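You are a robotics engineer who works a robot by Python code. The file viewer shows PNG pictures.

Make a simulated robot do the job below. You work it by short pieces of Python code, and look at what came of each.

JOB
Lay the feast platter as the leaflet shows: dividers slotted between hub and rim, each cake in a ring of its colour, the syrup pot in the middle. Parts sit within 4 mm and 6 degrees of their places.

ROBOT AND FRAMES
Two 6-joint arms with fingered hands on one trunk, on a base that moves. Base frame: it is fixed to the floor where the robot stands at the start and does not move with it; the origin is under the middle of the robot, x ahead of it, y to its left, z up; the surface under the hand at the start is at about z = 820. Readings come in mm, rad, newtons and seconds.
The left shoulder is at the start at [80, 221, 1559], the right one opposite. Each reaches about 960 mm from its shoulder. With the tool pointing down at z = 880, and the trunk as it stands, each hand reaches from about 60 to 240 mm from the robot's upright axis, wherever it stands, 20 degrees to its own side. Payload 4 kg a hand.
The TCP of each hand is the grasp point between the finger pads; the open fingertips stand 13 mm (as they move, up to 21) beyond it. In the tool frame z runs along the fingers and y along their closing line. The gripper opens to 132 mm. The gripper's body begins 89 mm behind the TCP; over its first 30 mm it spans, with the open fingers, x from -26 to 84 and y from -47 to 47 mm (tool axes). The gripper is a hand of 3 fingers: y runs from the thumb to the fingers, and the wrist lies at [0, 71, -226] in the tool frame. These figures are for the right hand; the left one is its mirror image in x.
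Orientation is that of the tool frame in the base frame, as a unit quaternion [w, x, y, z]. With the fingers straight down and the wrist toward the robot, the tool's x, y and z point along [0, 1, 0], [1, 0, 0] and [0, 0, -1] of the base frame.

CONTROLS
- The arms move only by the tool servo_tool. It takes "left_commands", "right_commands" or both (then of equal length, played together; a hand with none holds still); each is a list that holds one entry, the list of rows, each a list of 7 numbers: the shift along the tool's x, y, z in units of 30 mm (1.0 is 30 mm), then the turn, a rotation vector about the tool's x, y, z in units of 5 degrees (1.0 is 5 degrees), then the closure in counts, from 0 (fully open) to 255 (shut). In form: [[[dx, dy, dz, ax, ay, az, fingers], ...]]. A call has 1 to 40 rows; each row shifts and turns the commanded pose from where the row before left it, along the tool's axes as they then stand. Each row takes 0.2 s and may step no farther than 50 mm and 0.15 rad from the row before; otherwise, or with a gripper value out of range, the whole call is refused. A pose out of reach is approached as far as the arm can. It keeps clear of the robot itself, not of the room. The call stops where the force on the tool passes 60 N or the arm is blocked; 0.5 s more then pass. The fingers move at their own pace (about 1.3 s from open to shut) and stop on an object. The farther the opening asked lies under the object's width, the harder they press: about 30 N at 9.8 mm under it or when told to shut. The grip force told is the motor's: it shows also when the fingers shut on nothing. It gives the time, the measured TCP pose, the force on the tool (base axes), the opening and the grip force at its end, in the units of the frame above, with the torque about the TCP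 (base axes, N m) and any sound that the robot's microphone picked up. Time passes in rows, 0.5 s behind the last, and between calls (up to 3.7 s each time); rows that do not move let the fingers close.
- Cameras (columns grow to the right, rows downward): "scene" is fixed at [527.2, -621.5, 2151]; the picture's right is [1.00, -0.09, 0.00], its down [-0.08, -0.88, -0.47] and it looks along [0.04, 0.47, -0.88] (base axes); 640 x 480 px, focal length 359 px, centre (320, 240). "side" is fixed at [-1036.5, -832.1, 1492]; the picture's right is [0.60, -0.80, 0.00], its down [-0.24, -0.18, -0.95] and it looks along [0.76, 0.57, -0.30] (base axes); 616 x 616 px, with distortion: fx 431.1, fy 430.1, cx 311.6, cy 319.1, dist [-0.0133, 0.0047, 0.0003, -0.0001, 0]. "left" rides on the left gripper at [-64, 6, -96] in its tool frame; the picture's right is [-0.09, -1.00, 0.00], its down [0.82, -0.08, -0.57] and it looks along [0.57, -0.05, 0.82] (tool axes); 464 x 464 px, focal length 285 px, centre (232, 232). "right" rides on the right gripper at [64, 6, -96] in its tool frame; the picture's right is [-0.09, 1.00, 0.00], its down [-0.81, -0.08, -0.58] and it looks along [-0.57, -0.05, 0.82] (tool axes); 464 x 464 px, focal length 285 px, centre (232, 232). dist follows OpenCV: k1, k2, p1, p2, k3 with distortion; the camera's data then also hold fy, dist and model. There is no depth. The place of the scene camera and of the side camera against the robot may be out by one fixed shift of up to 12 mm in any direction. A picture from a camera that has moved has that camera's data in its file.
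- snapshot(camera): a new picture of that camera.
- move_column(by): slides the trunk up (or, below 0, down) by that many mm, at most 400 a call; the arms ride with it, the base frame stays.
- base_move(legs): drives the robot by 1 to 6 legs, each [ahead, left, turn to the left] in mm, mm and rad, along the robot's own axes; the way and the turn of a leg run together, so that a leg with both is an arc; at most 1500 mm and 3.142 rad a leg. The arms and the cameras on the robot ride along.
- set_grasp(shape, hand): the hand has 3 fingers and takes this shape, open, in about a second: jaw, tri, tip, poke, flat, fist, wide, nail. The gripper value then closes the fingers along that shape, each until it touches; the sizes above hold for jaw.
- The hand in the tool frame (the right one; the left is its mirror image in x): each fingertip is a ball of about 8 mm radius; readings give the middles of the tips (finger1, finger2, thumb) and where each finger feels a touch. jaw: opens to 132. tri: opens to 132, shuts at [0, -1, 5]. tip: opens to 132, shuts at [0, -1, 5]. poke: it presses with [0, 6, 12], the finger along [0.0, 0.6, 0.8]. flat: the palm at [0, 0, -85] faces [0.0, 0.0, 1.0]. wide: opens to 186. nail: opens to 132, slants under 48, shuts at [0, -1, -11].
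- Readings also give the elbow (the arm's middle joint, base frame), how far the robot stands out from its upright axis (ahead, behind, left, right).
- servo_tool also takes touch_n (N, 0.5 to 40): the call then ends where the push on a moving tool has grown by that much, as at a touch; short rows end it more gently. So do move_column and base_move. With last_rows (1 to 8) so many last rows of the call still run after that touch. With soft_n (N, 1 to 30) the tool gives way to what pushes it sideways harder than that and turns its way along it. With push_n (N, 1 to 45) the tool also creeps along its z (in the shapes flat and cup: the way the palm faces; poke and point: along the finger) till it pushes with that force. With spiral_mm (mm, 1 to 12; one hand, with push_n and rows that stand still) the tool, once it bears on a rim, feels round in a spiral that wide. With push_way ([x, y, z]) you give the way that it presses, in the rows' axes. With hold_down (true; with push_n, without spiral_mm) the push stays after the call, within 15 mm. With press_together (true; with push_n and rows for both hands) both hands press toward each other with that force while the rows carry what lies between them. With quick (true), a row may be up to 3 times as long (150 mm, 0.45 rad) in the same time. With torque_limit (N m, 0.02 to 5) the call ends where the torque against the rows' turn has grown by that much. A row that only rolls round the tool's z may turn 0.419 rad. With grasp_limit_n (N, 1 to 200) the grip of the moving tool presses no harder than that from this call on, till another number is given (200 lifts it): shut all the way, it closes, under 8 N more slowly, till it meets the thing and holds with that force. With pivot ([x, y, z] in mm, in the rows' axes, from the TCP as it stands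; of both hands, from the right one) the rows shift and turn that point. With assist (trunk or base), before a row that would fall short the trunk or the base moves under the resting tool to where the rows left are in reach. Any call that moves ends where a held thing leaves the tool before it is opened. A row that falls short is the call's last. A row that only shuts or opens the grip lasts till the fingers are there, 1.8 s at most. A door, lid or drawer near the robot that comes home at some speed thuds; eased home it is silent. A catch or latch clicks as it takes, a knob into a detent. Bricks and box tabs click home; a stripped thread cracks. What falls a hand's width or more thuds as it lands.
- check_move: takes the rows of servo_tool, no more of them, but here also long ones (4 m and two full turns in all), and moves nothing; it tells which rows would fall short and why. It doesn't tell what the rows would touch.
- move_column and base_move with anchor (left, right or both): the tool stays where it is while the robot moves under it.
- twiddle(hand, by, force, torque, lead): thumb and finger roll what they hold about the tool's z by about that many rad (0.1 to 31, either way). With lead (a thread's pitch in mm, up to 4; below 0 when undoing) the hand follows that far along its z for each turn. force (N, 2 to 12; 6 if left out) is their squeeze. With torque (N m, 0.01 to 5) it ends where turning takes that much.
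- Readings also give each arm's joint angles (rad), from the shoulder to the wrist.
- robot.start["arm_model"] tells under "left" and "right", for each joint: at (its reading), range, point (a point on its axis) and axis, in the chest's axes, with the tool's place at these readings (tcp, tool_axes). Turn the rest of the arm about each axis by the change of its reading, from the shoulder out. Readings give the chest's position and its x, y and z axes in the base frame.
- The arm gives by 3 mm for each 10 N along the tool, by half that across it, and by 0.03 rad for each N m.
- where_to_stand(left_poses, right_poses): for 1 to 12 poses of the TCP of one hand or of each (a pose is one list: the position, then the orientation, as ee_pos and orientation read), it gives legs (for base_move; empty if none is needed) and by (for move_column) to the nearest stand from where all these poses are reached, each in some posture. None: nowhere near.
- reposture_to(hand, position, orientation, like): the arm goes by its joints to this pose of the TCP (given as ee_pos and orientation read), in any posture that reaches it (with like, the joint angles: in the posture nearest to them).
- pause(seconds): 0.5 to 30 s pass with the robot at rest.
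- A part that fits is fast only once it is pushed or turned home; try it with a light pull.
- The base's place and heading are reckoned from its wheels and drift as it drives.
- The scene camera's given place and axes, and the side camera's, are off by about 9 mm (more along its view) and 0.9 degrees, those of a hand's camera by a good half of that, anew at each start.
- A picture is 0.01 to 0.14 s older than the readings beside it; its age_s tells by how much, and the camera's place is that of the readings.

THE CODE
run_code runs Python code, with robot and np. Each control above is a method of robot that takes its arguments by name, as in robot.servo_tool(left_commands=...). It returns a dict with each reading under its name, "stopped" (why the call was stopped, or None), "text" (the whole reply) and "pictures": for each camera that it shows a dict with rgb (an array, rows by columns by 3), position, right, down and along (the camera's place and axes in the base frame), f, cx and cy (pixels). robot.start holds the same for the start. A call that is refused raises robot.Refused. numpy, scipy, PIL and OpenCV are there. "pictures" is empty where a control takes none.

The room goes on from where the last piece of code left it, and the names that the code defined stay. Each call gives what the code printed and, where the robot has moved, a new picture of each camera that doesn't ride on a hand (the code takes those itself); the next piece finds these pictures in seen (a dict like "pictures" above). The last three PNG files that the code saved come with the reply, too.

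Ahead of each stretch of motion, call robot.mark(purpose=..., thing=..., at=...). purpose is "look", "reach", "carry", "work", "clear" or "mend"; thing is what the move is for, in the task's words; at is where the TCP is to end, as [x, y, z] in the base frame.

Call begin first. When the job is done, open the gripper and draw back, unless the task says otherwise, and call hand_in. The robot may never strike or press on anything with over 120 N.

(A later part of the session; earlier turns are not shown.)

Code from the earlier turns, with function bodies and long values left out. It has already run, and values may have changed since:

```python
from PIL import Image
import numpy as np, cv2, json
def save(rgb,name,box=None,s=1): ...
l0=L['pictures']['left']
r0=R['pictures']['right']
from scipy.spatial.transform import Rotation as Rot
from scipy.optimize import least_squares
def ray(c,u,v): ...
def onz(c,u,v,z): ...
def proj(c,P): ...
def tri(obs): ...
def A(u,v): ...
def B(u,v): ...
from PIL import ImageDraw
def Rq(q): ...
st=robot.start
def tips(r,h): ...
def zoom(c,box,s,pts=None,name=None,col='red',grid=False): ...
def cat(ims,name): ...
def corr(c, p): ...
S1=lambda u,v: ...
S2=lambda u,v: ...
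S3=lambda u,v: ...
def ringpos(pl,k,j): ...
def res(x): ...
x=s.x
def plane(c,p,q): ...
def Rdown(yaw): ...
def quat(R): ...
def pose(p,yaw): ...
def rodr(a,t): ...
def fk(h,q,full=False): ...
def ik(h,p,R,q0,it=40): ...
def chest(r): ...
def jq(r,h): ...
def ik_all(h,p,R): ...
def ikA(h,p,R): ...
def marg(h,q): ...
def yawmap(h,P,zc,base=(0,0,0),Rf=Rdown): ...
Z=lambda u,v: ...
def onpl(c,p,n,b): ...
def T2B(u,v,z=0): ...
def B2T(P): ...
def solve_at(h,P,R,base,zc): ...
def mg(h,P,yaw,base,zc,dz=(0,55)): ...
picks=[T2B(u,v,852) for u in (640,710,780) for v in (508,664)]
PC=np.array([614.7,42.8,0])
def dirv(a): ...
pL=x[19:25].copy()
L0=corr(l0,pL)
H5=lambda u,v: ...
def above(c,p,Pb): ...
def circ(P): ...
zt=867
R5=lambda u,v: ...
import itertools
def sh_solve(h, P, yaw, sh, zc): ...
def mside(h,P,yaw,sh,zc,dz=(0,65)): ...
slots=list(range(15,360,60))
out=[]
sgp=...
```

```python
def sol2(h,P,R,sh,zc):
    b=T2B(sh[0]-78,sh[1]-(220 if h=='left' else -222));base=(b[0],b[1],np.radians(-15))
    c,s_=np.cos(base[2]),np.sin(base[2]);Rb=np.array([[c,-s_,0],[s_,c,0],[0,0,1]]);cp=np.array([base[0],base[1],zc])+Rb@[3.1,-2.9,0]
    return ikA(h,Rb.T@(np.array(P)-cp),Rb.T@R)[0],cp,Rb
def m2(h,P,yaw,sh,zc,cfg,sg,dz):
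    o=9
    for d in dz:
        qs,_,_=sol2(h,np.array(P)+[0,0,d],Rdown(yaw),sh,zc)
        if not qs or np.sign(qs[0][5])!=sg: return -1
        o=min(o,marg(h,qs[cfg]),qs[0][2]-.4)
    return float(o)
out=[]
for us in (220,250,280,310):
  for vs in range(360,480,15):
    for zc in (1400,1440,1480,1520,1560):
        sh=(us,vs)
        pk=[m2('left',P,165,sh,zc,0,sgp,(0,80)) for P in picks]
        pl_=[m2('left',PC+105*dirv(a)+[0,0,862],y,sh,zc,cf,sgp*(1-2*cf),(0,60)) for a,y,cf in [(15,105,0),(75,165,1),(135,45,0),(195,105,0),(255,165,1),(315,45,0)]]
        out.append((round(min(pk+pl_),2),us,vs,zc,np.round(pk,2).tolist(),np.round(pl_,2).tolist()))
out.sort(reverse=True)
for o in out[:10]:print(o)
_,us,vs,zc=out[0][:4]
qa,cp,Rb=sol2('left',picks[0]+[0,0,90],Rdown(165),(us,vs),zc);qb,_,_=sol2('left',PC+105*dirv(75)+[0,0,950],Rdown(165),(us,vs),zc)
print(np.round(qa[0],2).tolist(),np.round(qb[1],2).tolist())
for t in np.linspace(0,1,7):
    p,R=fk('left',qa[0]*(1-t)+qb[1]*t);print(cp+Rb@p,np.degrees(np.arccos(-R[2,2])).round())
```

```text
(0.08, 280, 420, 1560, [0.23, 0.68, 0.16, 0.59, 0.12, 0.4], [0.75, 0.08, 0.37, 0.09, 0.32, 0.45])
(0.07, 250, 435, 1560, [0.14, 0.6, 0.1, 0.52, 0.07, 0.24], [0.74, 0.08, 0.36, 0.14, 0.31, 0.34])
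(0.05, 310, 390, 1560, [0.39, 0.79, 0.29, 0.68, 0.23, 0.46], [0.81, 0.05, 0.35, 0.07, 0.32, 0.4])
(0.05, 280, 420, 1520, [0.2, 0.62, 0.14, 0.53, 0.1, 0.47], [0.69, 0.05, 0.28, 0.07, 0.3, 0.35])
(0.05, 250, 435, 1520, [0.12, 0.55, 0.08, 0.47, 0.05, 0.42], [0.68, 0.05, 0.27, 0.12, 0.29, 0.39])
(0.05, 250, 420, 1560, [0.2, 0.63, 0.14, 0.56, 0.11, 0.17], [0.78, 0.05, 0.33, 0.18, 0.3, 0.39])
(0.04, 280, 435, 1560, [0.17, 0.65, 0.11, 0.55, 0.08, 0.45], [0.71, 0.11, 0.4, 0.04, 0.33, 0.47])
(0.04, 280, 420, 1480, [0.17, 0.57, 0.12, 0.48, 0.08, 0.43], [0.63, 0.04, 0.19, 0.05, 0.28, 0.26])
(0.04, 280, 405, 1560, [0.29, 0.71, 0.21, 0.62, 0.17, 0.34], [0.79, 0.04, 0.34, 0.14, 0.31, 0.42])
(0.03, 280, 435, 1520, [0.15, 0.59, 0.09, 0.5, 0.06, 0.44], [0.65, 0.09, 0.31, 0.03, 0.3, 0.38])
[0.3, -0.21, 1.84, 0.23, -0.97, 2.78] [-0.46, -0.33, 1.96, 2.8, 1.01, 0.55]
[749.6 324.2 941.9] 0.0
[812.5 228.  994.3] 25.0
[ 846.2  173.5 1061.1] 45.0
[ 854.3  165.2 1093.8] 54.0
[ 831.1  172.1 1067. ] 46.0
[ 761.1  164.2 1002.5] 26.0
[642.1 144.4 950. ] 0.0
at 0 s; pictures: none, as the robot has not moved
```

```python
def Rt(yaw,t=0,tx=0): return Rdown(yaw)@Rot.from_euler('y',t,degrees=True).as_matrix()@Rot.from_euler('x',tx,degrees=True).as_matrix()
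def m3(h,P,R,sh,zc,sg,dz):
    o=9
    for d in dz:
        qs,_,_=sol2(h,np.array(P)+[0,0,d],R,sh,zc)
        if not qs or np.sign(qs[0][5])!=sg: return -1
        o=min(o,marg(h,qs[0]),qs[0][2]-.4)
    return float(o)
perms=np.array(list(itertools.permutations(range(6))))
ts=(-25,-12,0,12,25)
import time;t0=time.time()
out=[]
for us in (260,320):
  for vs in range(280,680,40):
    for zc in (1500,1575):
      for sg in (sgp,):
        sh=(us,vs)
        pk=np.array([[max(m3('left',P,Rt(y,t),sh,zc,sg,(0,35)) for y in (165,-15)) for t in ts] for P in picks])
        pl_=np.array([[max(m3('left',PC+105*dirv(a)+[0,0,862],Rt(a+e,t),sh,zc,sg,(0,50)) for e in (90,-90)) for t in ts] for a in slots])
        M=np.minimum(pk[:,None,:],pl_[None]).max(2);sc_=M[np.arange(6),perms].min(1);i=sc_.argmax()
        out.append((round(float(sc_[i]),2),us,vs,zc,perms[i].tolist(),pk.round(2),pl_.round(2)))
out.sort(key=lambda o:-o[0])
np.set_printoptions(precision=2)
for o in out[:8]:print(o[:5])
for o in out[:2]:print(o[5],o[6],sep='\n')
print(time.time()-t0)
```

```text
(0.1, 320, 360, 1575, [0, 1, 2, 3, 5, 4])
(0.04, 320, 320, 1575, [0, 1, 2, 3, 5, 4])
(0.02, 260, 360, 1575, [0, 2, 1, 3, 4, 5])
(0.0, 320, 400, 1575, [0, 1, 2, 3, 4, 5])
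(-0.02, 320, 280, 1575, [0, 1, 2, 3, 4, 5])
(-0.02, 320, 520, 1575, [0, 1, 2, 4, 3, 5])
(-0.04, 260, 400, 1575, [0, 1, 2, 3, 4, 5])
(-0.04, 260, 480, 1575, [0, 1, 2, 4, 3, 5])
[[-0.05  0.4   0.6   0.69  0.73]
 [ 0.9   0.9   0.8   0.63  0.29]
 [-0.12  0.28  0.47  0.58  0.65]
 [ 0.7   0.72  0.61  0.39 -1.  ]
 [-1.    0.2   0.39  0.52  0.38]
 [ 0.48  0.44  0.28 -1.   -1.  ]]
[[ 0.83  0.85  0.9   0.72  0.58]
 [-1.   -1.   -0.19 -0.21  0.24]
 [ 0.51  0.48  0.34  0.2   0.07]
 [-1.   -1.    0.17  0.43  0.57]
 [ 0.1   0.05 -0.   -0.05 -0.07]
 [ 0.72  0.55  0.41  0.3  -1.  ]]
[[ 0.25  0.59  0.72  0.77  0.76]
 [ 0.85  0.8   0.68  0.46 -1.  ]
 [ 0.1   0.45  0.59  0.67  0.56]
 [ 0.66  0.6   0.46  0.12 -1.  ]
 [-0.02  0.35  0.51  0.51  0.2 ]
 [ 0.36  0.28 -0.05 -1.   -1.  ]]
[[ 0.81  0.83  0.83  0.65  0.51]
 [-1.   -1.   -0.19  0.14  0.42]
 [ 0.37  0.33  0.23  0.12  0.  ]
 [-1.   -0.09  0.39  0.62  0.69]
 [ 0.04 -0.   -0.05 -0.1  -0.13]
 [ 0.63  0.47  0.34  0.24  0.14]]
3.4729251861572266
at 0 s; pictures: none, as the robot has not moved
```

```python
ts=(-28,-14,0,14,28)
out=[]
for us in (300,320,340,360):
  for vs in range(330,400,15):
    for zc in (1580,):
        sh=(us,vs);sg=sgp
        pk=np.array([[max(m3('left',P,Rt(y,t),sh,zc,sg,(0,35)) for y in (165,-15)) for t in ts] for P in picks])
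        pl_=np.array([[max(m3('left',PC+105*dirv(a)+[0,0,862],Rt(a+e,t),sh,zc,sg,(0,50)) for e in (90,-90)) for t in ts] for a in slots])
        M=np.minimum(pk[:,None,:],pl_[None]).max(2);sc_=M[np.arange(6),perms].min(1);i=sc_.argmax()
        out.append((round(float(sc_[i]),2),us,vs,zc,perms[i].tolist(),pk.round(2),pl_.round(2)))
out.sort(key=lambda o:-o[0])
for o in out[:8]:print(o[:5])
for o in out[:2]:print(o[5],o[6],sep='\n')

from scipy.spatial.transform import Slerp
STATE={'r':st,'grip':{'left':0,'right':0}}
def cur(h): r=STATE['r'];return np.array(r[h+'_ee_pos'],float),Rq(r[h+'_orientation'])
def ypr(R):
    # yaw of tool y, lean about y, lean about x (deg), as in Rt
    M=Rdown(0).T@R;a,b,c=Rot.from_matrix(M).as_euler('ZYX',degrees=True);return np.array([-a,b,c])
def plan(h,wps,v=40,w=0.13,rnd=25,ease=True,start=None,vend=None):
    # wps: (pos,(yaw,t,tx),closure); yaw is taken unwrapped from the start's
    p0,R0=cur(h) if start is None else start
    e0=ypr(R0);ref=STATE.get('yaw_'+h,0);e0[0]+=360*np.round((ref-e0[0])/360)
    K=[np.r_[p0,e0,STATE['grip'][h]]]
    for p,e,g in wps:
        k=K[-1].copy()
        if p is not None:k[:3]=p
        if e is not None:k[3:6]=(list(np.atleast_1d(e))+[0,0])[:3]
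        if g is not None:k[6]=g
        K.append(k)
    K=np.array(K);cost=lambda d:np.maximum(np.linalg.norm(d[...,:3],axis=-1)/v,np.radians(np.linalg.norm(d[...,3:6],axis=-1))/w)
    s=np.r_[0,np.cumsum(np.maximum(cost(np.diff(K,axis=0)),1e-3))]
    D=[K[0]]
    for i in range(1,len(K)-1):
        r_=min(rnd/v,(s[i]-s[i-1])/2,(s[i+1]-s[i])/2);a=K[i]+(K[i-1]-K[i])*r_/(s[i]-s[i-1]);b=K[i]+(K[i+1]-K[i])*r_/(s[i+1]-s[i])
        D+=[(1-t)**2*a+2*t*(1-t)*K[i]+t*t*b for t in np.linspace(0,1,9)]
    D=np.array(D+[K[-1]]);s=np.r_[0,np.cumsum(np.maximum(cost(np.diff(D,axis=0)),1e-6))];S=s[-1]
    n=max(1,int(np.ceil(S+(1.3 if ease and S>.3 else 0))));wt=np.ones(n)
    if ease and n>=3: wt[0]=.55;wt[-1]=.35
    if ease and n>=5: wt[-2]=.8
    ss=np.cumsum(wt)/wt.sum()*S
    Q=np.array([np.interp(ss,s,D[:,j]) for j in range(7)]).T
    rows=[];poses=[];p,R=p0,R0
    for k in Q:
        Rn=Rt(*k[3:6]);rows.append([*map(float,R.T@(k[:3]-p)/30),*map(float,np.degrees(Rot.from_matrix(R.T@Rn).as_rotvec())/5),float(round(k[6]))]);p,R=k[:3],Rn;poses.append((p,R))
    return dict(h=h,rows=rows,poses=poses,yaw=Q[-1,3],grip=float(round(Q[-1,6])))
def margins(pl,r=None):
    cp,cR=chest(r or STATE['r']);o=[];qq=[]
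    for p,R in pl['poses']:
        qs,D=ikA(pl['h'],cR.T@(p-cp),cR.T@R)
        o.append(round(float(min(marg(pl['h'],qs[0]),qs[0][2]-.3)),2) if qs else -9);qq.append(qs[0] if qs else np.full(6,np.nan))
    qq=np.array(qq);print('rows',len(o),'margins',o,'max joint step',np.abs(np.diff(qq,axis=0)).max().round(2) if len(o)>1 else 0);return min(o)
VIEWS=[]
def show(r,h):
    print('t',r['time_s'],'stopped:',r['stopped'],'| pos',np.array(r[h+'_ee_pos']),'ypr',ypr(Rq(r[h+'_orientation'])),'F',r[h+'_wrist_force'],'open',r[h+'_opening'],'grip',r[h+'_grasp_force'],'chest z',r['chest position'][2],{k:v for k,v in r.items() if 'sound' in k or 'touch' in k or 'heard' in k})
def run(*pls,**kw):
    n=max(len(p['rows']) for p in pls)
    a={p['h']+'_commands':[p['rows']+[[0,0,0,0,0,0,p['grip']]]*(n-len(p['rows']))] for p in pls}
    r=robot.servo_tool(**a,**kw);STATE['r']=r
    for p in pls: STATE['grip'][p['h']]=p['grip'];STATE['yaw_'+p['h']]=p['yaw'];show(r,p['h'])
    return r
def snap(h):
    c=robot.snapshot(camera=h)['pictures'][h];c=dict(c);c['cam']=h;c['r']={k:v for k,v in STATE['r'].items() if k!='pictures'};c['id']=len(VIEWS);VIEWS.append(c);return c
hub0=np.array([650.2,369.4,0])
p1=plan('left',[(hub0-32.5*dirv(102.7)+[0,0,950],102.7,170)])
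margins(p1);print(robot.check_move(left_commands=[p1['rows']])['text'])
```

```text
(0.2, 360, 390, 1580, [0, 1, 2, 3, 5, 4])
(0.18, 340, 390, 1580, [0, 1, 2, 3, 5, 4])
(0.18, 360, 375, 1580, [0, 1, 2, 3, 5, 4])
(0.17, 320, 390, 1580, [0, 1, 2, 3, 5, 4])
(0.16, 340, 375, 1580, [0, 1, 2, 3, 5, 4])
(0.15, 320, 375, 1580, [0, 1, 2, 3, 5, 4])
(0.15, 360, 360, 1580, [0, 1, 2, 3, 5, 4])
(0.14, 300, 375, 1580, [0, 2, 1, 3, 5, 4])
[[-1.    0.26  0.6   0.72  0.76]
 [ 0.89  0.98  0.94  0.76  0.45]
 [-1.    0.13  0.44  0.59  0.66]
 [ 0.62  0.82  0.79  0.59  0.18]
 [-1.    0.05  0.34  0.51  0.55]
 [ 0.39  0.67  0.57  0.3  -1.  ]]
[[ 0.39  0.74  0.83  0.77  0.6 ]
 [-1.   -0.13 -0.15 -0.18  0.24]
 [ 0.41  0.51  0.5   0.31  0.15]
 [-1.   -1.   -0.18  0.23  0.46]
 [ 0.2   0.13  0.06 -0.   -0.02]
 [ 0.88  0.66  0.48  0.34 -0.06]]
[[-1.    0.21  0.54  0.68  0.73]
 [ 0.8   0.94  0.9   0.72  0.4 ]
 [-1.    0.1   0.4   0.56  0.64]
 [ 0.56  0.77  0.73  0.52  0.03]
 [-1.    0.03  0.32  0.49  0.47]
 [ 0.33  0.6   0.48  0.17 -1.  ]]
[[ 0.51  0.77  0.84  0.77  0.61]
 [-1.   -0.14 -0.15 -0.19  0.2 ]
 [ 0.46  0.56  0.46  0.28  0.13]
 [-1.   -1.   -0.07  0.3   0.49]
 [ 0.18  0.12  0.05 -0.   -1.  ]
 [ 0.85  0.65  0.47  0.35 -1.  ]]
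rows 16 margins [0.02, 0.04, 0.07, 0.1, 0.13, 0.14, 0.14, 0.15, 0.17, 0.19, 0.22, 0.25, 0.28, 0.32, 0.34, 0.35] max joint step 0.1
every row is in reach
left fingertips at the last pose, as now bent (base frame): [[650.0, 413.0, 946.0], [627.0, 407.0, 946.0], [672.0, 265.0, 947.0]]
at 0 s; pictures: scene, side
```

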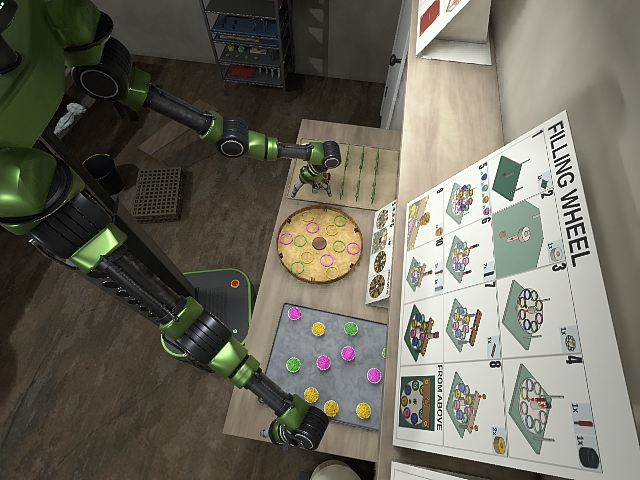

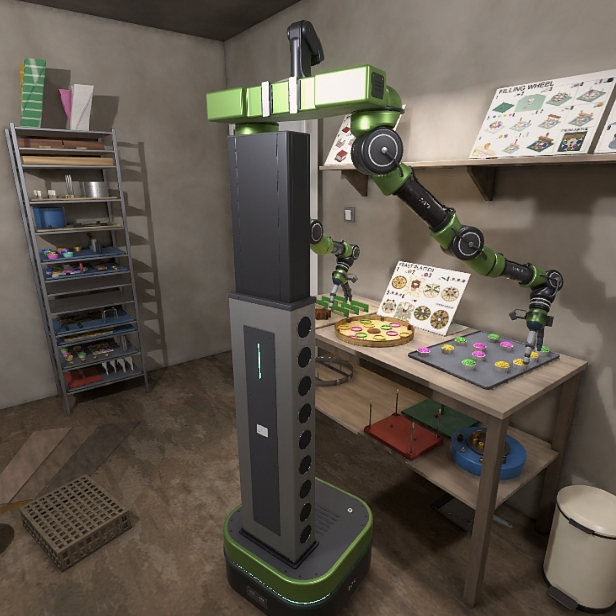

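```python
for c,h in ((l0,'left'),(r0,'right')):
    c=dict(c);c['cam']=h;c['r']={k:v for k,v in st.items() if k!='pictures'};c['id']=len(VIEWS);VIEWS.append(c)
robot.mark(purpose='reach',thing='hub',at=[657,338,950])
r=run(p1);print(r['text'])
l1=snap('left');save(l1['rgb'],'l.png',None,2)
```

```text
t 4.6 stopped: None | pos [655.7 336.5 950.7] ypr [102.74  -0.13  -0.1 ] F [-0.2, 0.3, -0.3] open 44.7 grip 0.1 chest z 1558.4 {}
time_s: 4.6
left_ee_pos: [655.7, 336.5, 950.7]
left_orientation: [0.001, -0.111, 0.994, 0.001]
left_wrist_force: [-0.2, 0.3, -0.3]
left_ft_torque: [0.0, 0.04, 0.0]
left_opening: 44.7
left_grasp_force: 0.1
left_shape: jaw
left_fingertips: [[-12.2, 30.4, 5.1], [12.8, 30.2, 5.3], [0.0, -30.9, 3.9]]
left_joint angles: [0.325, 0.653, 0.0, 0.714, 0.7, -1.475, 1.358]
left_elbow: [324.7, 300.7, 1286.0]
right_ee_pos: [446.6, -630.0, 941.6]
right_orientation: [0.0, 0.707, 0.707, 0.001]
right_wrist_force: [0.3, -1.0, 0.1]
right_ft_torque: [-0.02, 0.0, 0.02]
right_opening: 131.9
right_grasp_force: 0.0
right_shape: jaw
right_fingertips: [[12.2, 73.9, 5.1], [-11.6, 74.4, 4.8], [0.4, -75.7, 4.2]]
right_joint angles: [0.754, 0.744, 0.0, 0.518, -0.466, -1.785, -0.731]
right_elbow: [285.0, -416.5, 1306.5]
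left joints allow a turn about the tool's z of: [0.349, -1.396]
trunk travel left (down, up): [-812.0, 28.0]
robot x, y, heading: [2.8, 0.7, -0.001]
stands out: [742.0, 290.0, 472.0, 685.0]
chest position: [4.5, -1.6, 1558.4]
chest axes: [[1.0, 0.0, -0.0031], [0.0, 1.0, 0.0007], [0.0031, -0.0007, 1.0]]
at 5 s; pictures: scene, side, l.png
```

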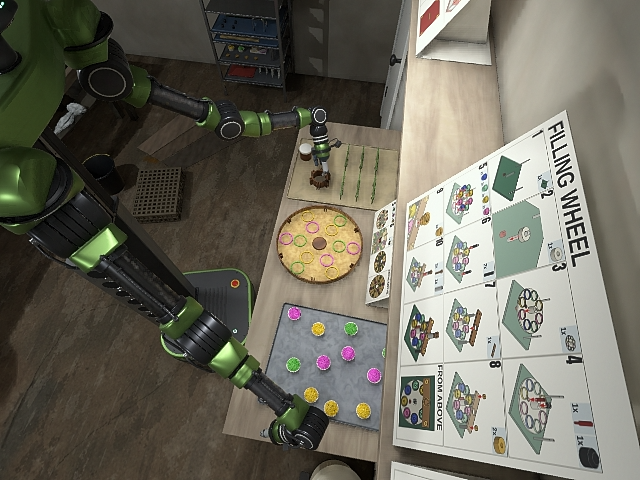

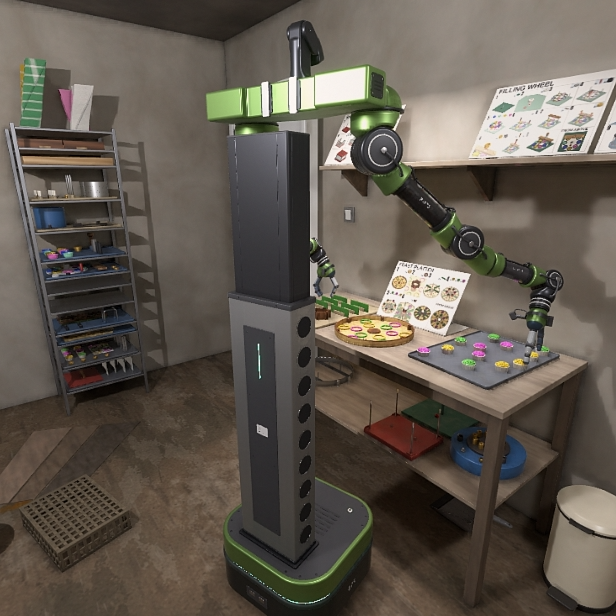

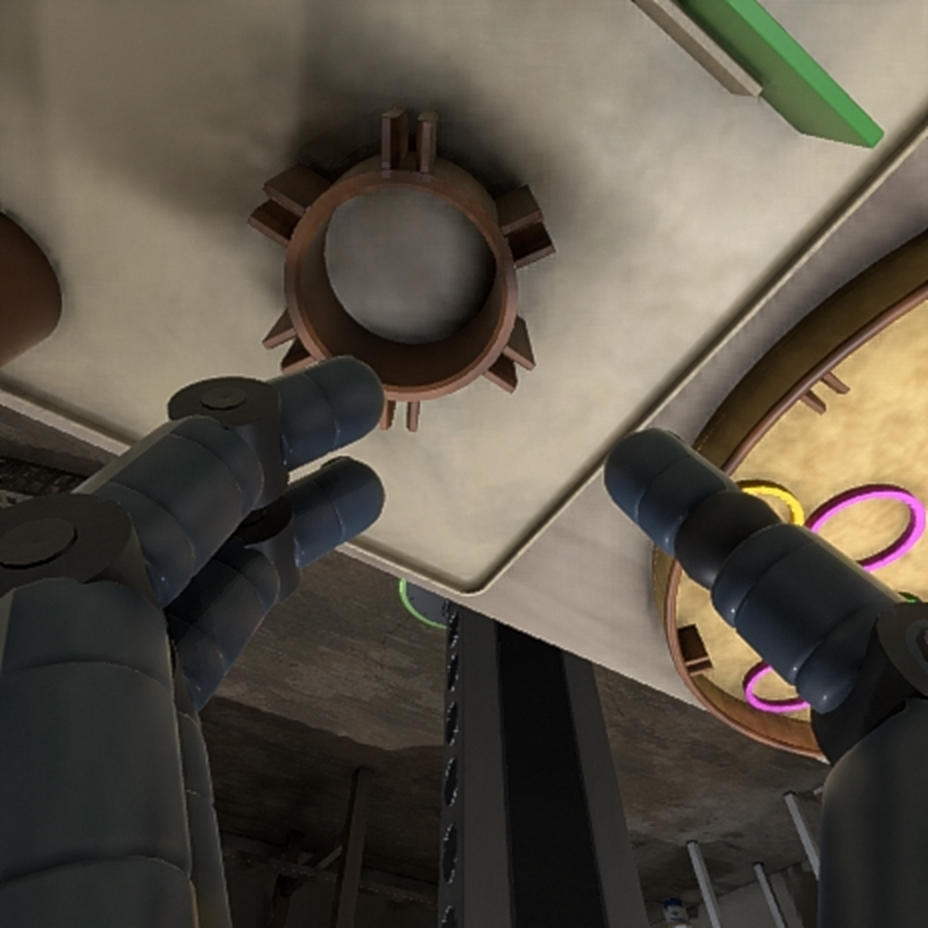

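```python
def zoomg(c,box,s,name=None,step=10,gamma=1.0):
    rgb=(255*(c['rgb']/255.)**gamma).astype(np.uint8)
    im=Image.fromarray(rgb).crop(box); im=im.resize((int(im.width*s),int(im.height*s)),Image.BICUBIC)
    if name: im.save(name)
    return im
zoomg(l1,(115,45,285,225),6,'a.png',gamma=.7)
cat([zoomg(seen['side'],(300,230,350,300),12),zoomg(seen['scene'],(290,125,350,195),12)],'b.png')
zoomg(l0,(105,235,235,350),8,'c.png',gamma=.7)
```

```text
at 5 s; pictures: a.png, b.png, c.png
```

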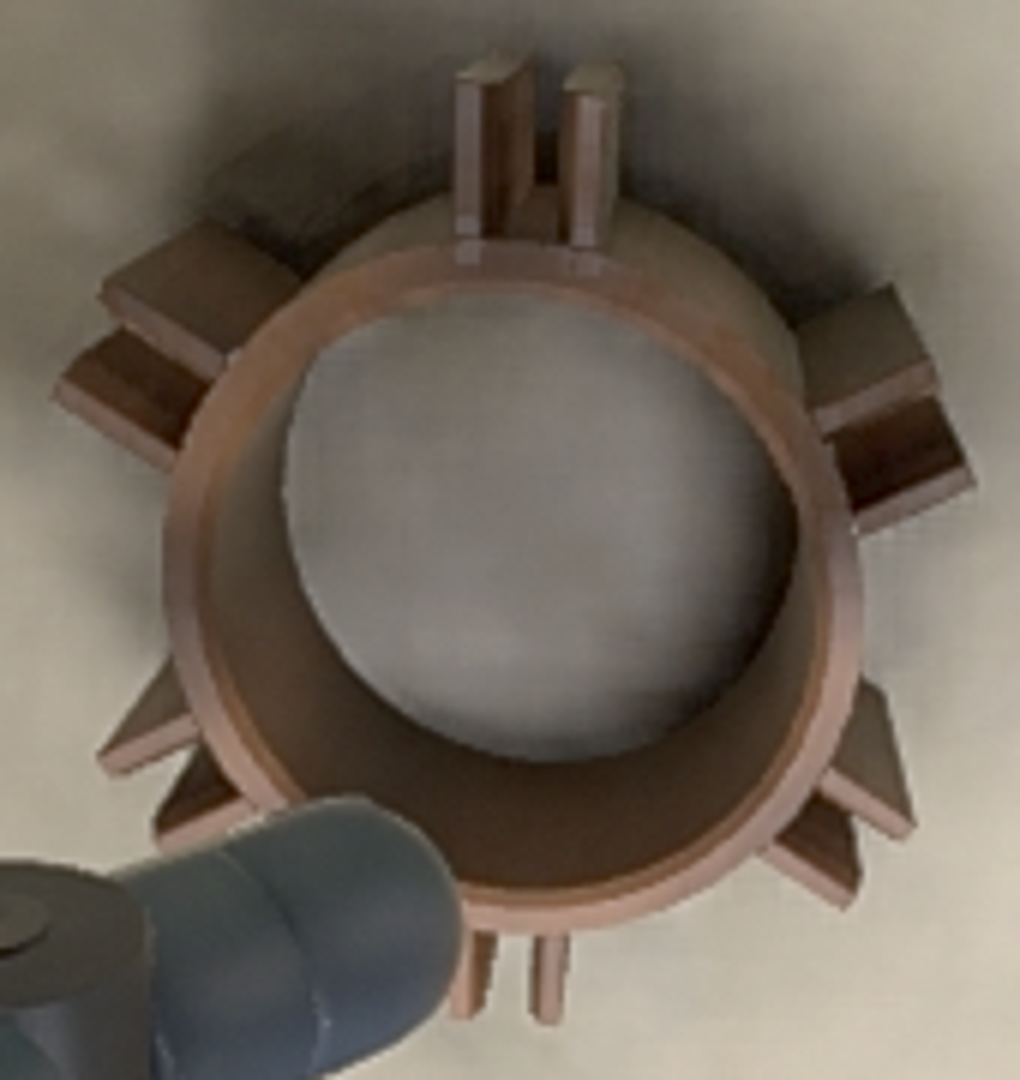

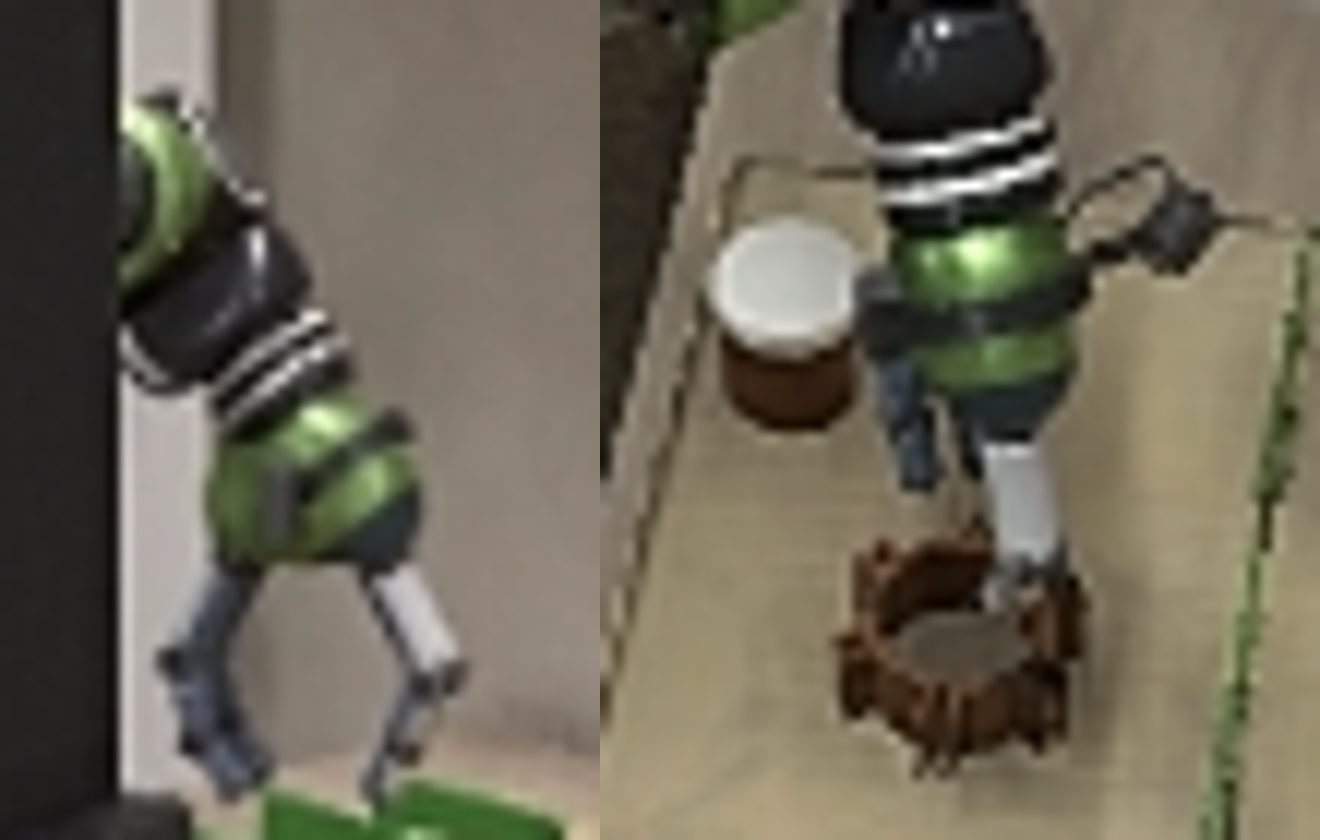

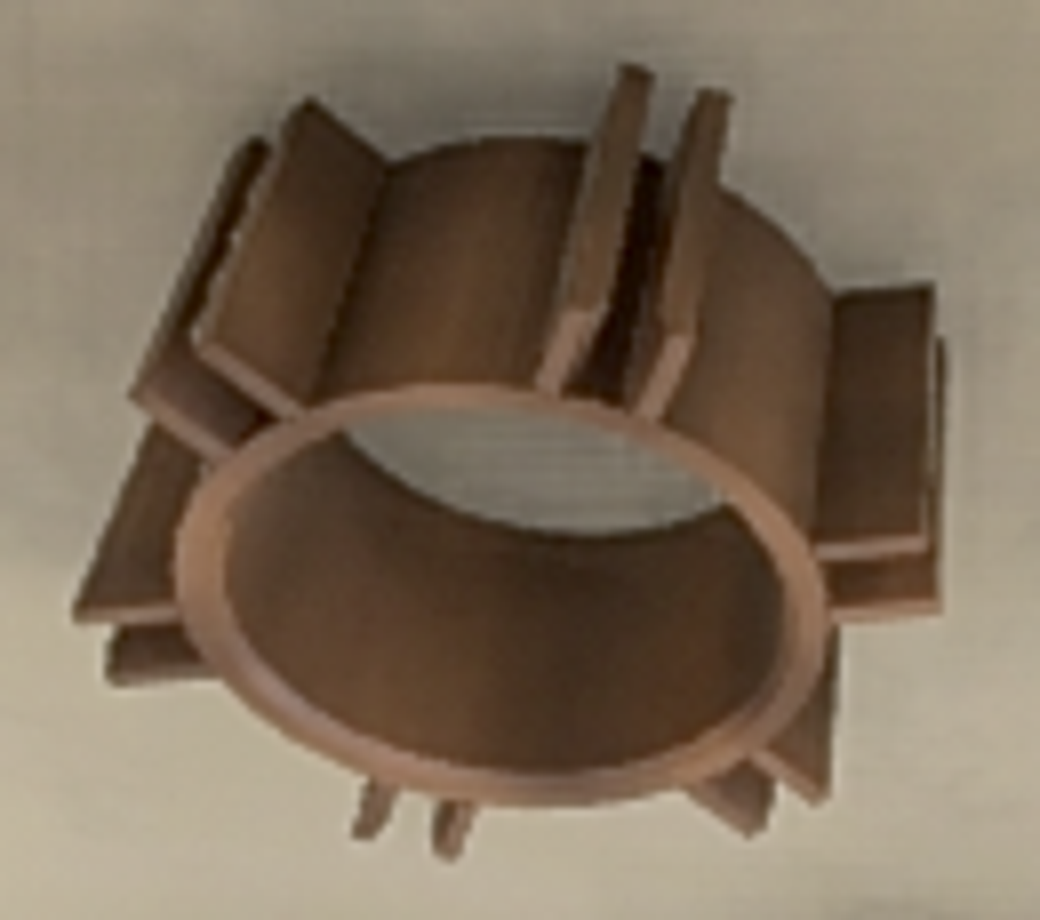

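```python
from scipy.ndimage import map_coordinates, gaussian_filter
PAR={};PRI={}
def setp(n,v,sig=None,mu=None):
    PAR[n]=np.atleast_1d(np.array(v,float)).copy()
    if sig is not None: PRI[n]=(PAR[n].copy() if mu is None else np.array(mu,float),np.broadcast_to(np.array(sig,float),PAR[n].shape))
setp('left',pL,[.008]*3+[4]*3,np.zeros(6));setp('right',np.zeros(6),[.008]*3+[4]*3)
setp('ringdim',[81.7,140.7,24,28.2,3],[2,2,1,1,1.5])
setp('plat0',[614.7,42.8,830,np.radians(-15)],[20,20,10,.1])
setp('hubdim',[49,5.3,42,36.5],[2,1,3,2]);setp('hub0',[650,369,823,np.radians(12.7)],[20,20,8,.1])
setp('rimdim',[165,5.3,22,176],[10,1,8,10])
EPOCH=[0]
def camof(c,P=None):
    P=P or PAR;p=P[c['cam']].copy();k='v%d'%c['id']
    if k not in P: setp(k,np.zeros(6),[.0012]*3+[.35]*3);P[k]=PAR[k]
    return corr(c,p+P[k])
def hubtip(P,hn,k,s,top=1,dr=0):
    h=P[hn];d=P['hubdim'];a=h[3]+k*np.pi/3;e=np.array([np.cos(a),np.sin(a)]);n=np.array([-e[1],e[0]])
    return np.r_[h[:2]+(d[0]+dr)*e+s*d[1]*n,h[2]+top*d[2]]
def rimtip(P,pn,k,s,top=1,root=0):
    h=P[pn];d=P['rimdim'];a=h[3]+np.pi/6+k*np.pi/3;e=np.array([np.cos(a),np.sin(a)]);n=np.array([-e[1],e[0]])
    return np.r_[h[:2]+(d[3] if root else d[0])*e+s*d[1]*n,h[2]+top*d[2]]
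OBS=[]  # (tag, view, fn(P)->Nx3, uv, normals or None, sigma)
def addpts(tag,c,fn,uv,sig=.4): camof(c);OBS.append((tag,c,fn,np.array(uv,float),None,sig))
def resid(P,obs):
    cams={};r=[]
    for tag,c,fn,uv,n,sig in obs:
        if c['id'] not in cams: cams[c['id']]=camof(c,P)
        e=proj(cams[c['id']],fn(P))-uv
        r.append(e.ravel()/sig if n is None else (e*n).sum(1)/sig)
    return r
def solve(free,obs=None,views=True,verbose=True):
    obs=OBS if obs is None else obs
    free=list(free)+(sorted({'v%d'%o[1]['id'] for o in obs}) if views else [])
    ix=np.cumsum([0]+[len(PAR[n]) for n in free])
    def unpack(x):
        P=dict(PAR)
        for i,n in enumerate(free): P[n]=x[ix[i]:ix[i+1]]
        return P
    def f(x):
        P=unpack(x);r=np.concatenate(resid(P,obs));r=np.sign(r)*np.sqrt(4*np.log1p(r*r/4))
        return np.r_[r,np.concatenate([(P[n]-PRI[n][0])/PRI[n][1] for n in free])]
    s=least_squares(f,np.concatenate([PAR[n] for n in free]),x_scale=np.concatenate([PRI[n][1] for n in free]),max_nfev=25)
    P=unpack(s.x);C=np.linalg.inv(s.jac.T@s.jac);sd_=np.sqrt(np.diag(C))
    for i,n in enumerate(free):
        PAR[n]=P[n].copy()
        if verbose and not (n[0]=='v' and n[1].isdigit()): print(n,np.round(P[n],4).tolist(),'+-',np.round(sd_[ix[i]:ix[i+1]],4).tolist())
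    if verbose: print([(o[0],o[1]['id'],len(r),round(float(np.sqrt(np.median(r**2)))*o[5],2)) for o,r in zip(obs,resid(PAR,obs))])
def feat(c,kind):
    k='f_'+kind
    if k not in c:
        a=gaussian_filter(c['rgb'].astype(float),(.6,.6,0));S=a.sum(2)+40;R_,G_,B_=a[...,0],a[...,1],a[...,2]
        c[k]={'g':(G_-R_)/S,'m':(B_-G_)/S,'y':(R_+G_-2*B_)/S/2,'lum':np.log(S)/3,'r':(R_-G_)/S}[kind]
    return c[k]
def edges(c,P0,P1,kind,L=4,thr=.015):
    # P0 edge points, P1 points a little inside the coloured thing; P0 is ordered along the edge
    cc=camof(c);uv=proj(cc,P0[0]);t=proj(cc,P0[1])-uv;t/=np.linalg.norm(t,axis=1)[:,None];n=np.c_[-t[:,1],t[:,0]]
    n*=np.sign(((proj(cc,P1)-uv)*n).sum(1))[:,None]
    ss=np.arange(-L,L+.01,.25);F=feat(c,kind);pts=uv[:,None]+ss[None,:,None]*n[:,None]
    pr=sum(map_coordinates(F,[pts[...,1]+k*t[:,1:2]-.5,pts[...,0]+k*t[:,0:1]-.5],order=1,mode='nearest') for k in (-1,0,1))/3
    g=pr[:,4:]-pr[:,:-4];i=g.argmax(1);gm=g.max(1);sm=ss[2:-2]
    w=np.clip(g-.6*gm[:,None],0,None)*(np.abs(sm[None]-sm[i][:,None])<1.5);off=(w*sm).sum(1)/(w.sum(1)+1e-12)
    m=uv+off[:,None]*n;H,W=F.shape
    lum=lambda d:map_coordinates(c['rgb'][...,0].astype(float)+c['rgb'][...,1],[m[:,1]+d*n[:,1]-.5,m[:,0]+d*n[:,0]-.5],order=1,mode='nearest')
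    ok=(gm>thr)&(i>0)&(i<g.shape[1]-1)&(m[:,0]>3)&(m[:,0]<W-3)&(m[:,1]>3)&(m[:,1]<H-3)&(((P0[0]-cc['position'])@cc['along'])>20)
    return m,n,ok,lum(2),lum(-3)
RC={(0,0):'g',(0,1):'m',(1,0):'y',(1,1):'g',(2,0):'m',(2,1):'y'}
for (k,j),v in list(RC.items()):RC[(k+3,j)]=v
def ringpts(P,pn,k,j,ang,outer,top,dr=0):
    h=P[pn];d=P['ringdim'];a=h[3]+k*np.pi/3;R=d[2+outer]+dr
    return np.c_[h[0]+d[j]*np.cos(a)+R*np.cos(ang),h[1]+d[j]*np.sin(a)+R*np.sin(ang),h[2]+top*d[4]+0*ang]
def addrings(c,pn,L=4,which=None,N=28,sig=.7):
    global OBS
    OBS=[o for o in OBS if not(o[0]=='rings' and o[1]['id']==c['id'])]
    cc=camof(c);K=[];M=[];Nn=[];ang=np.arange(N)*2*np.pi/N
    for (k,j),col in RC.items():
        if which is not None and (k,j) not in which: continue
        for outer in (0,1):
            Pm=ringpts(PAR,pn,k,j,ang,outer,1);face=((cc['position'][:2]-Pm[:,:2])*np.c_[np.cos(ang),np.sin(ang)]).sum(1)*(1 if outer else -1)
            top=(face<0)*1.
            m,n,ok,li,lo=edges(c,(ringpts(PAR,pn,k,j,ang,outer,top),ringpts(PAR,pn,k,j,ang+.01,outer,top)),ringpts(PAR,pn,k,j,ang,outer,top,-1 if outer else 1),col,L,.018 if col=='y' else .035)
            ok&=(lo>150)&(li>110)
            if ok.sum()<4: continue
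            for i in np.where(ok)[0]: K.append((k,j,ang[i],outer,top[i]));M.append(m[i]);Nn.append(n[i])
    if not K: print('no rings');return
    K=np.array(K);kk,jj,aa,oo,tt=K.T;jj=jj.astype(int);oo=oo.astype(int)
    def fn(P):
        h=P[pn];d=P['ringdim'];a=h[3]+kk*np.pi/3;R=d[2+oo]
        return np.c_[h[0]+d[jj]*np.cos(a)+R*np.cos(aa),h[1]+d[jj]*np.sin(a)+R*np.sin(aa),h[2]+tt*d[4]]
    OBS.append(('rings',c,fn,np.array(M),np.array(Nn),sig))
def overlay(c,name=None,s=2,box=(0,0,464,464),extra=None,gamma=.8,obs=True):
    im=zoomg(c,box,s,gamma=gamma);d=ImageDraw.Draw(im);cc=camof(c)
    def dot(p,col):
        for u,v in p: x=(u-box[0])*s;y=(v-box[1])*s;d.ellipse((x-1,y-1,x+1,y+1),fill=col)
    if obs:
        for o in OBS:
            if o[1]['id']==c['id']: dot(o[3],'blue');dot(proj(cc,o[2](PAR)),'red')
    if extra is not None: dot(proj(cc,extra),'cyan')
    if name: im.save(name)
    return im
V0=VIEWS[0]
def addhub(c,hn,picks_,box,s,sig=.4):
    ks=list(picks_);addpts('hub',c,lambda P:np.array([hubtip(P,hn,*k) for k in ks]),[(box[0]+u/s,box[1]+v/s) for u,v in picks_.values()],sig)
addhub(l1,'hub0',{(0,1):(468,82),(0,-1):(591,94),(1,-1):(106,299),(1,1):(60,390),(2,-1):(106,765),(3,-1):(461,1017),(3,1):(546,1024),(4,-1):(849,900),(4,1):(907,831),(5,-1):(969,477),(5,1):(934,380),(0,1,0):(521,54),(0,-1,0):(613,63)},(115,45),6)
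addhub(V0,'hub0',{(4,1):(582,312),(4,1,0):(635,67),(4,-1):(679,337),(4,-1,0):(714,93),(5,-1):(203,347),(5,1):(138,396),(0,-1):(78,613),(0,1):(112,680),(1,-1):(363,838),(1,1):(445,857),(2,-1):(758,828),(2,1):(822,797),(3,-1):(940,606),(3,1):(924,541)},(105,235),8)
solve(['left','hub0','hubdim'])
for L in (7,3):
    addrings(V0,'plat0',L,[(2,1),(2,0),(1,1)]);addrings(l1,'plat0',L,[(2,1),(2,0),(3,1)])
    solve(['left','hub0','hubdim','plat0','ringdim'],verbose=L==3)
overlay(V0,'a.png');overlay(l1,'b.png')
```

```text
left [-0.0068, -0.0035, 0.0022, -6.8083, -3.7159, -0.5369] +- [0.0025, 0.0051, 0.0066, 1.3617, 2.7644, 3.6965]
hub0 [651.2165, 364.722, 829.8566, 0.2225] +- [1.5025, 1.4148, 4.8427, 0.0079]
hubdim [48.2816, 5.2621, 40.0478, 36.5] +- [0.9088, 0.121, 0.8835, 2.0]
[('hub', 2, 26, 0.24), ('hub', 0, 28, 0.19)]
left [-0.0047, -0.0039, 0.0019, -6.5721, -3.1324, 0.8648] +- [0.0015, 0.0048, 0.0064, 1.2755, 2.1348, 3.0468]
hub0 [650.8222, 364.2862, 830.0994, 0.2229] +- [0.9281, 0.9013, 3.6937, 0.0078]
hubdim [48.0093, 5.2338, 39.7735, 36.5] +- [0.4647, 0.0856, 0.5898, 2.0]
plat0 [616.5164, 42.0923, 834.6983, -0.2541] +- [2.0387, 2.4785, 3.646, 0.0077]
ringdim [82.4356, 141.7073, 23.2731, 27.8835, 3.195] +- [0.7958, 1.3433, 0.2314, 0.2738, 0.2787]
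[('hub', 2, 26, 0.23), ('hub', 0, 28, 0.18), ('rings', 0, 88, 0.28), ('rings', 2, 70, 0.31)]
at 5 s; pictures: a.png, b.png
```

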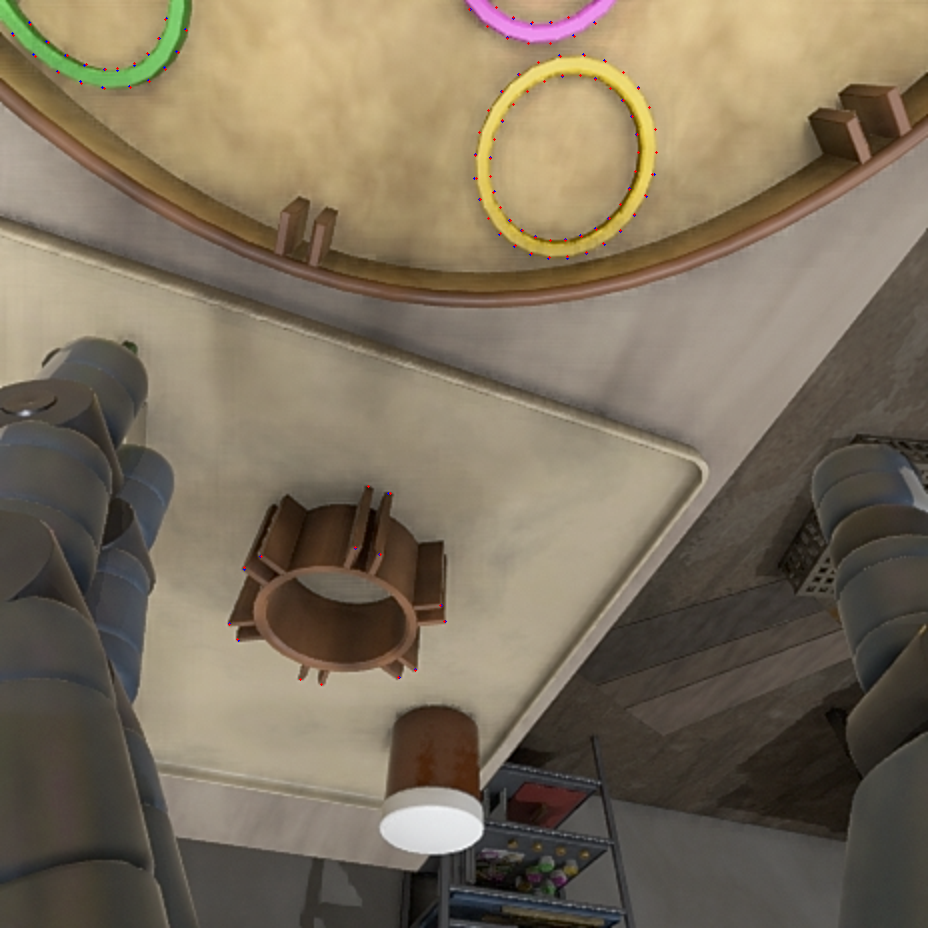

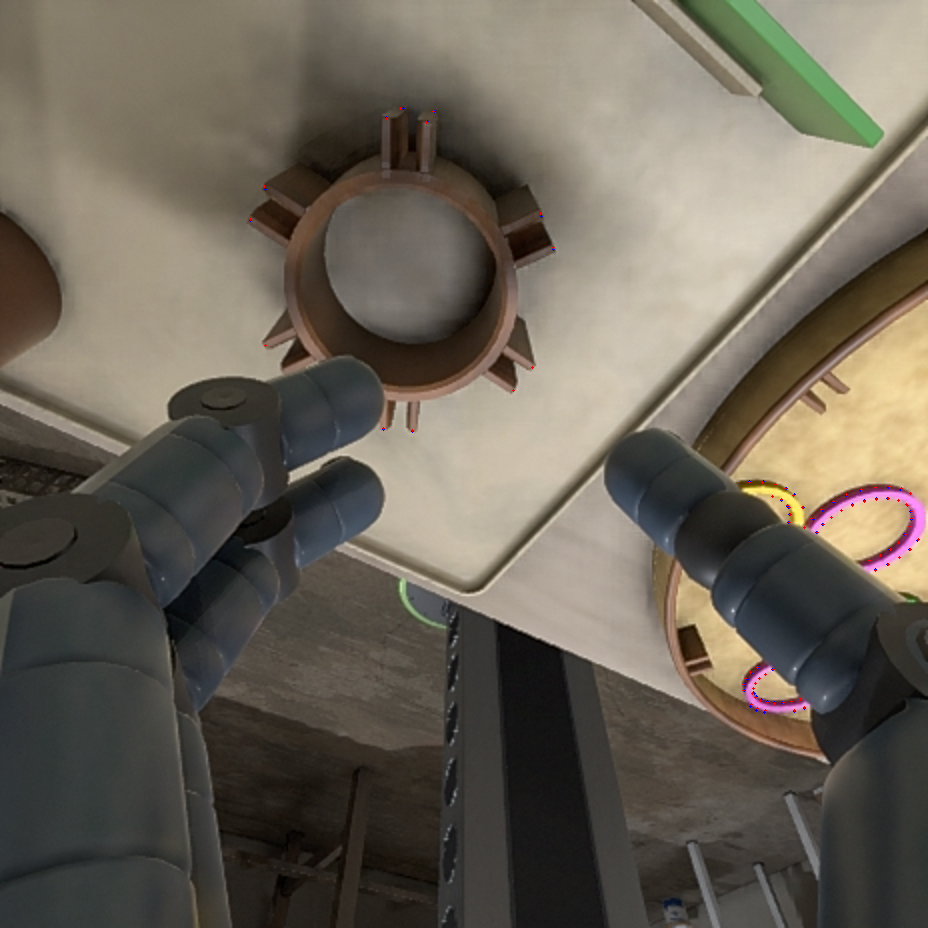

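```python
def toolcam(h,P=None):
    c=[v for v in VIEWS if v['cam']==h][0];p,R=np.array(c['r'][h+'_ee_pos']),Rq(c['r'][h+'_orientation'])
    cc=corr(c,(P or PAR)[h]);d=dict(cc);d['position']=R.T@(cc['position']-p)
    for k in ('right','down','along'): d[k]=R.T@cc[k]
    return d
TC=toolcam('left');print(TC['position'],TC['along'],TC['right'])
ft=np.array(l1['r']['left_fingertips'])
def ball(c,ctr,R=8,n=40):
    d=ctr-c['position'];D=np.linalg.norm(d);d=d/D;a=np.cross(d,[0,0,1.]);a/=np.linalg.norm(a);b=np.cross(d,a);t=np.linspace(0,2*np.pi,n)
    return ctr-d*R*R/D+R*np.sqrt(1-R*R/D/D)*(np.cos(t)[:,None]*a+np.sin(t)[:,None]*b)
overlay(l1,'a.png',3,(0,150,464,400),np.vstack([ball(camof(l1),t) for t in tips(l1['r'],'left')]),gamma=.6,obs=False)
overlay(V0,'b.png',3,(0,150,464,400),np.vstack([ball(camof(V0),t) for t in tips(V0['r'],'left')]),gamma=.6,obs=False)
ex=np.array([1.,0,0])
for n,p,xx in [('f1 dip axle',(226/2,399/2),-23),('f1 pip axle',(40/2,544/2),-24),('thumb tip',(648/2,472/2),0),('thumb dip',(728/2,545/2),0),('thumb pip',(900/2,690/2),0),('f1 tip',(338/2,402/2),-12),('f2 tip',(345/2,496/2),12)]:
    print(n,onpl(TC,p,ex,xx))
```

```text
[-66.1   11.8  -93.69] [ 0.58 -0.05  0.82] [-0.09 -1.    0.  ]
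f1 dip axle [-23.    42.72 -20.97]
f1 pip axle [-24.    49.6  -53.02]
thumb tip [  0.   -32.34   1.82]
thumb dip [  0.   -41.32 -19.12]
thumb pip [  0.   -55.31 -46.93]
f1 tip [-12.    30.75  -0.27]
f2 tip [12.   30.49  1.58]
at 5 s; pictures: a.png, b.png
```

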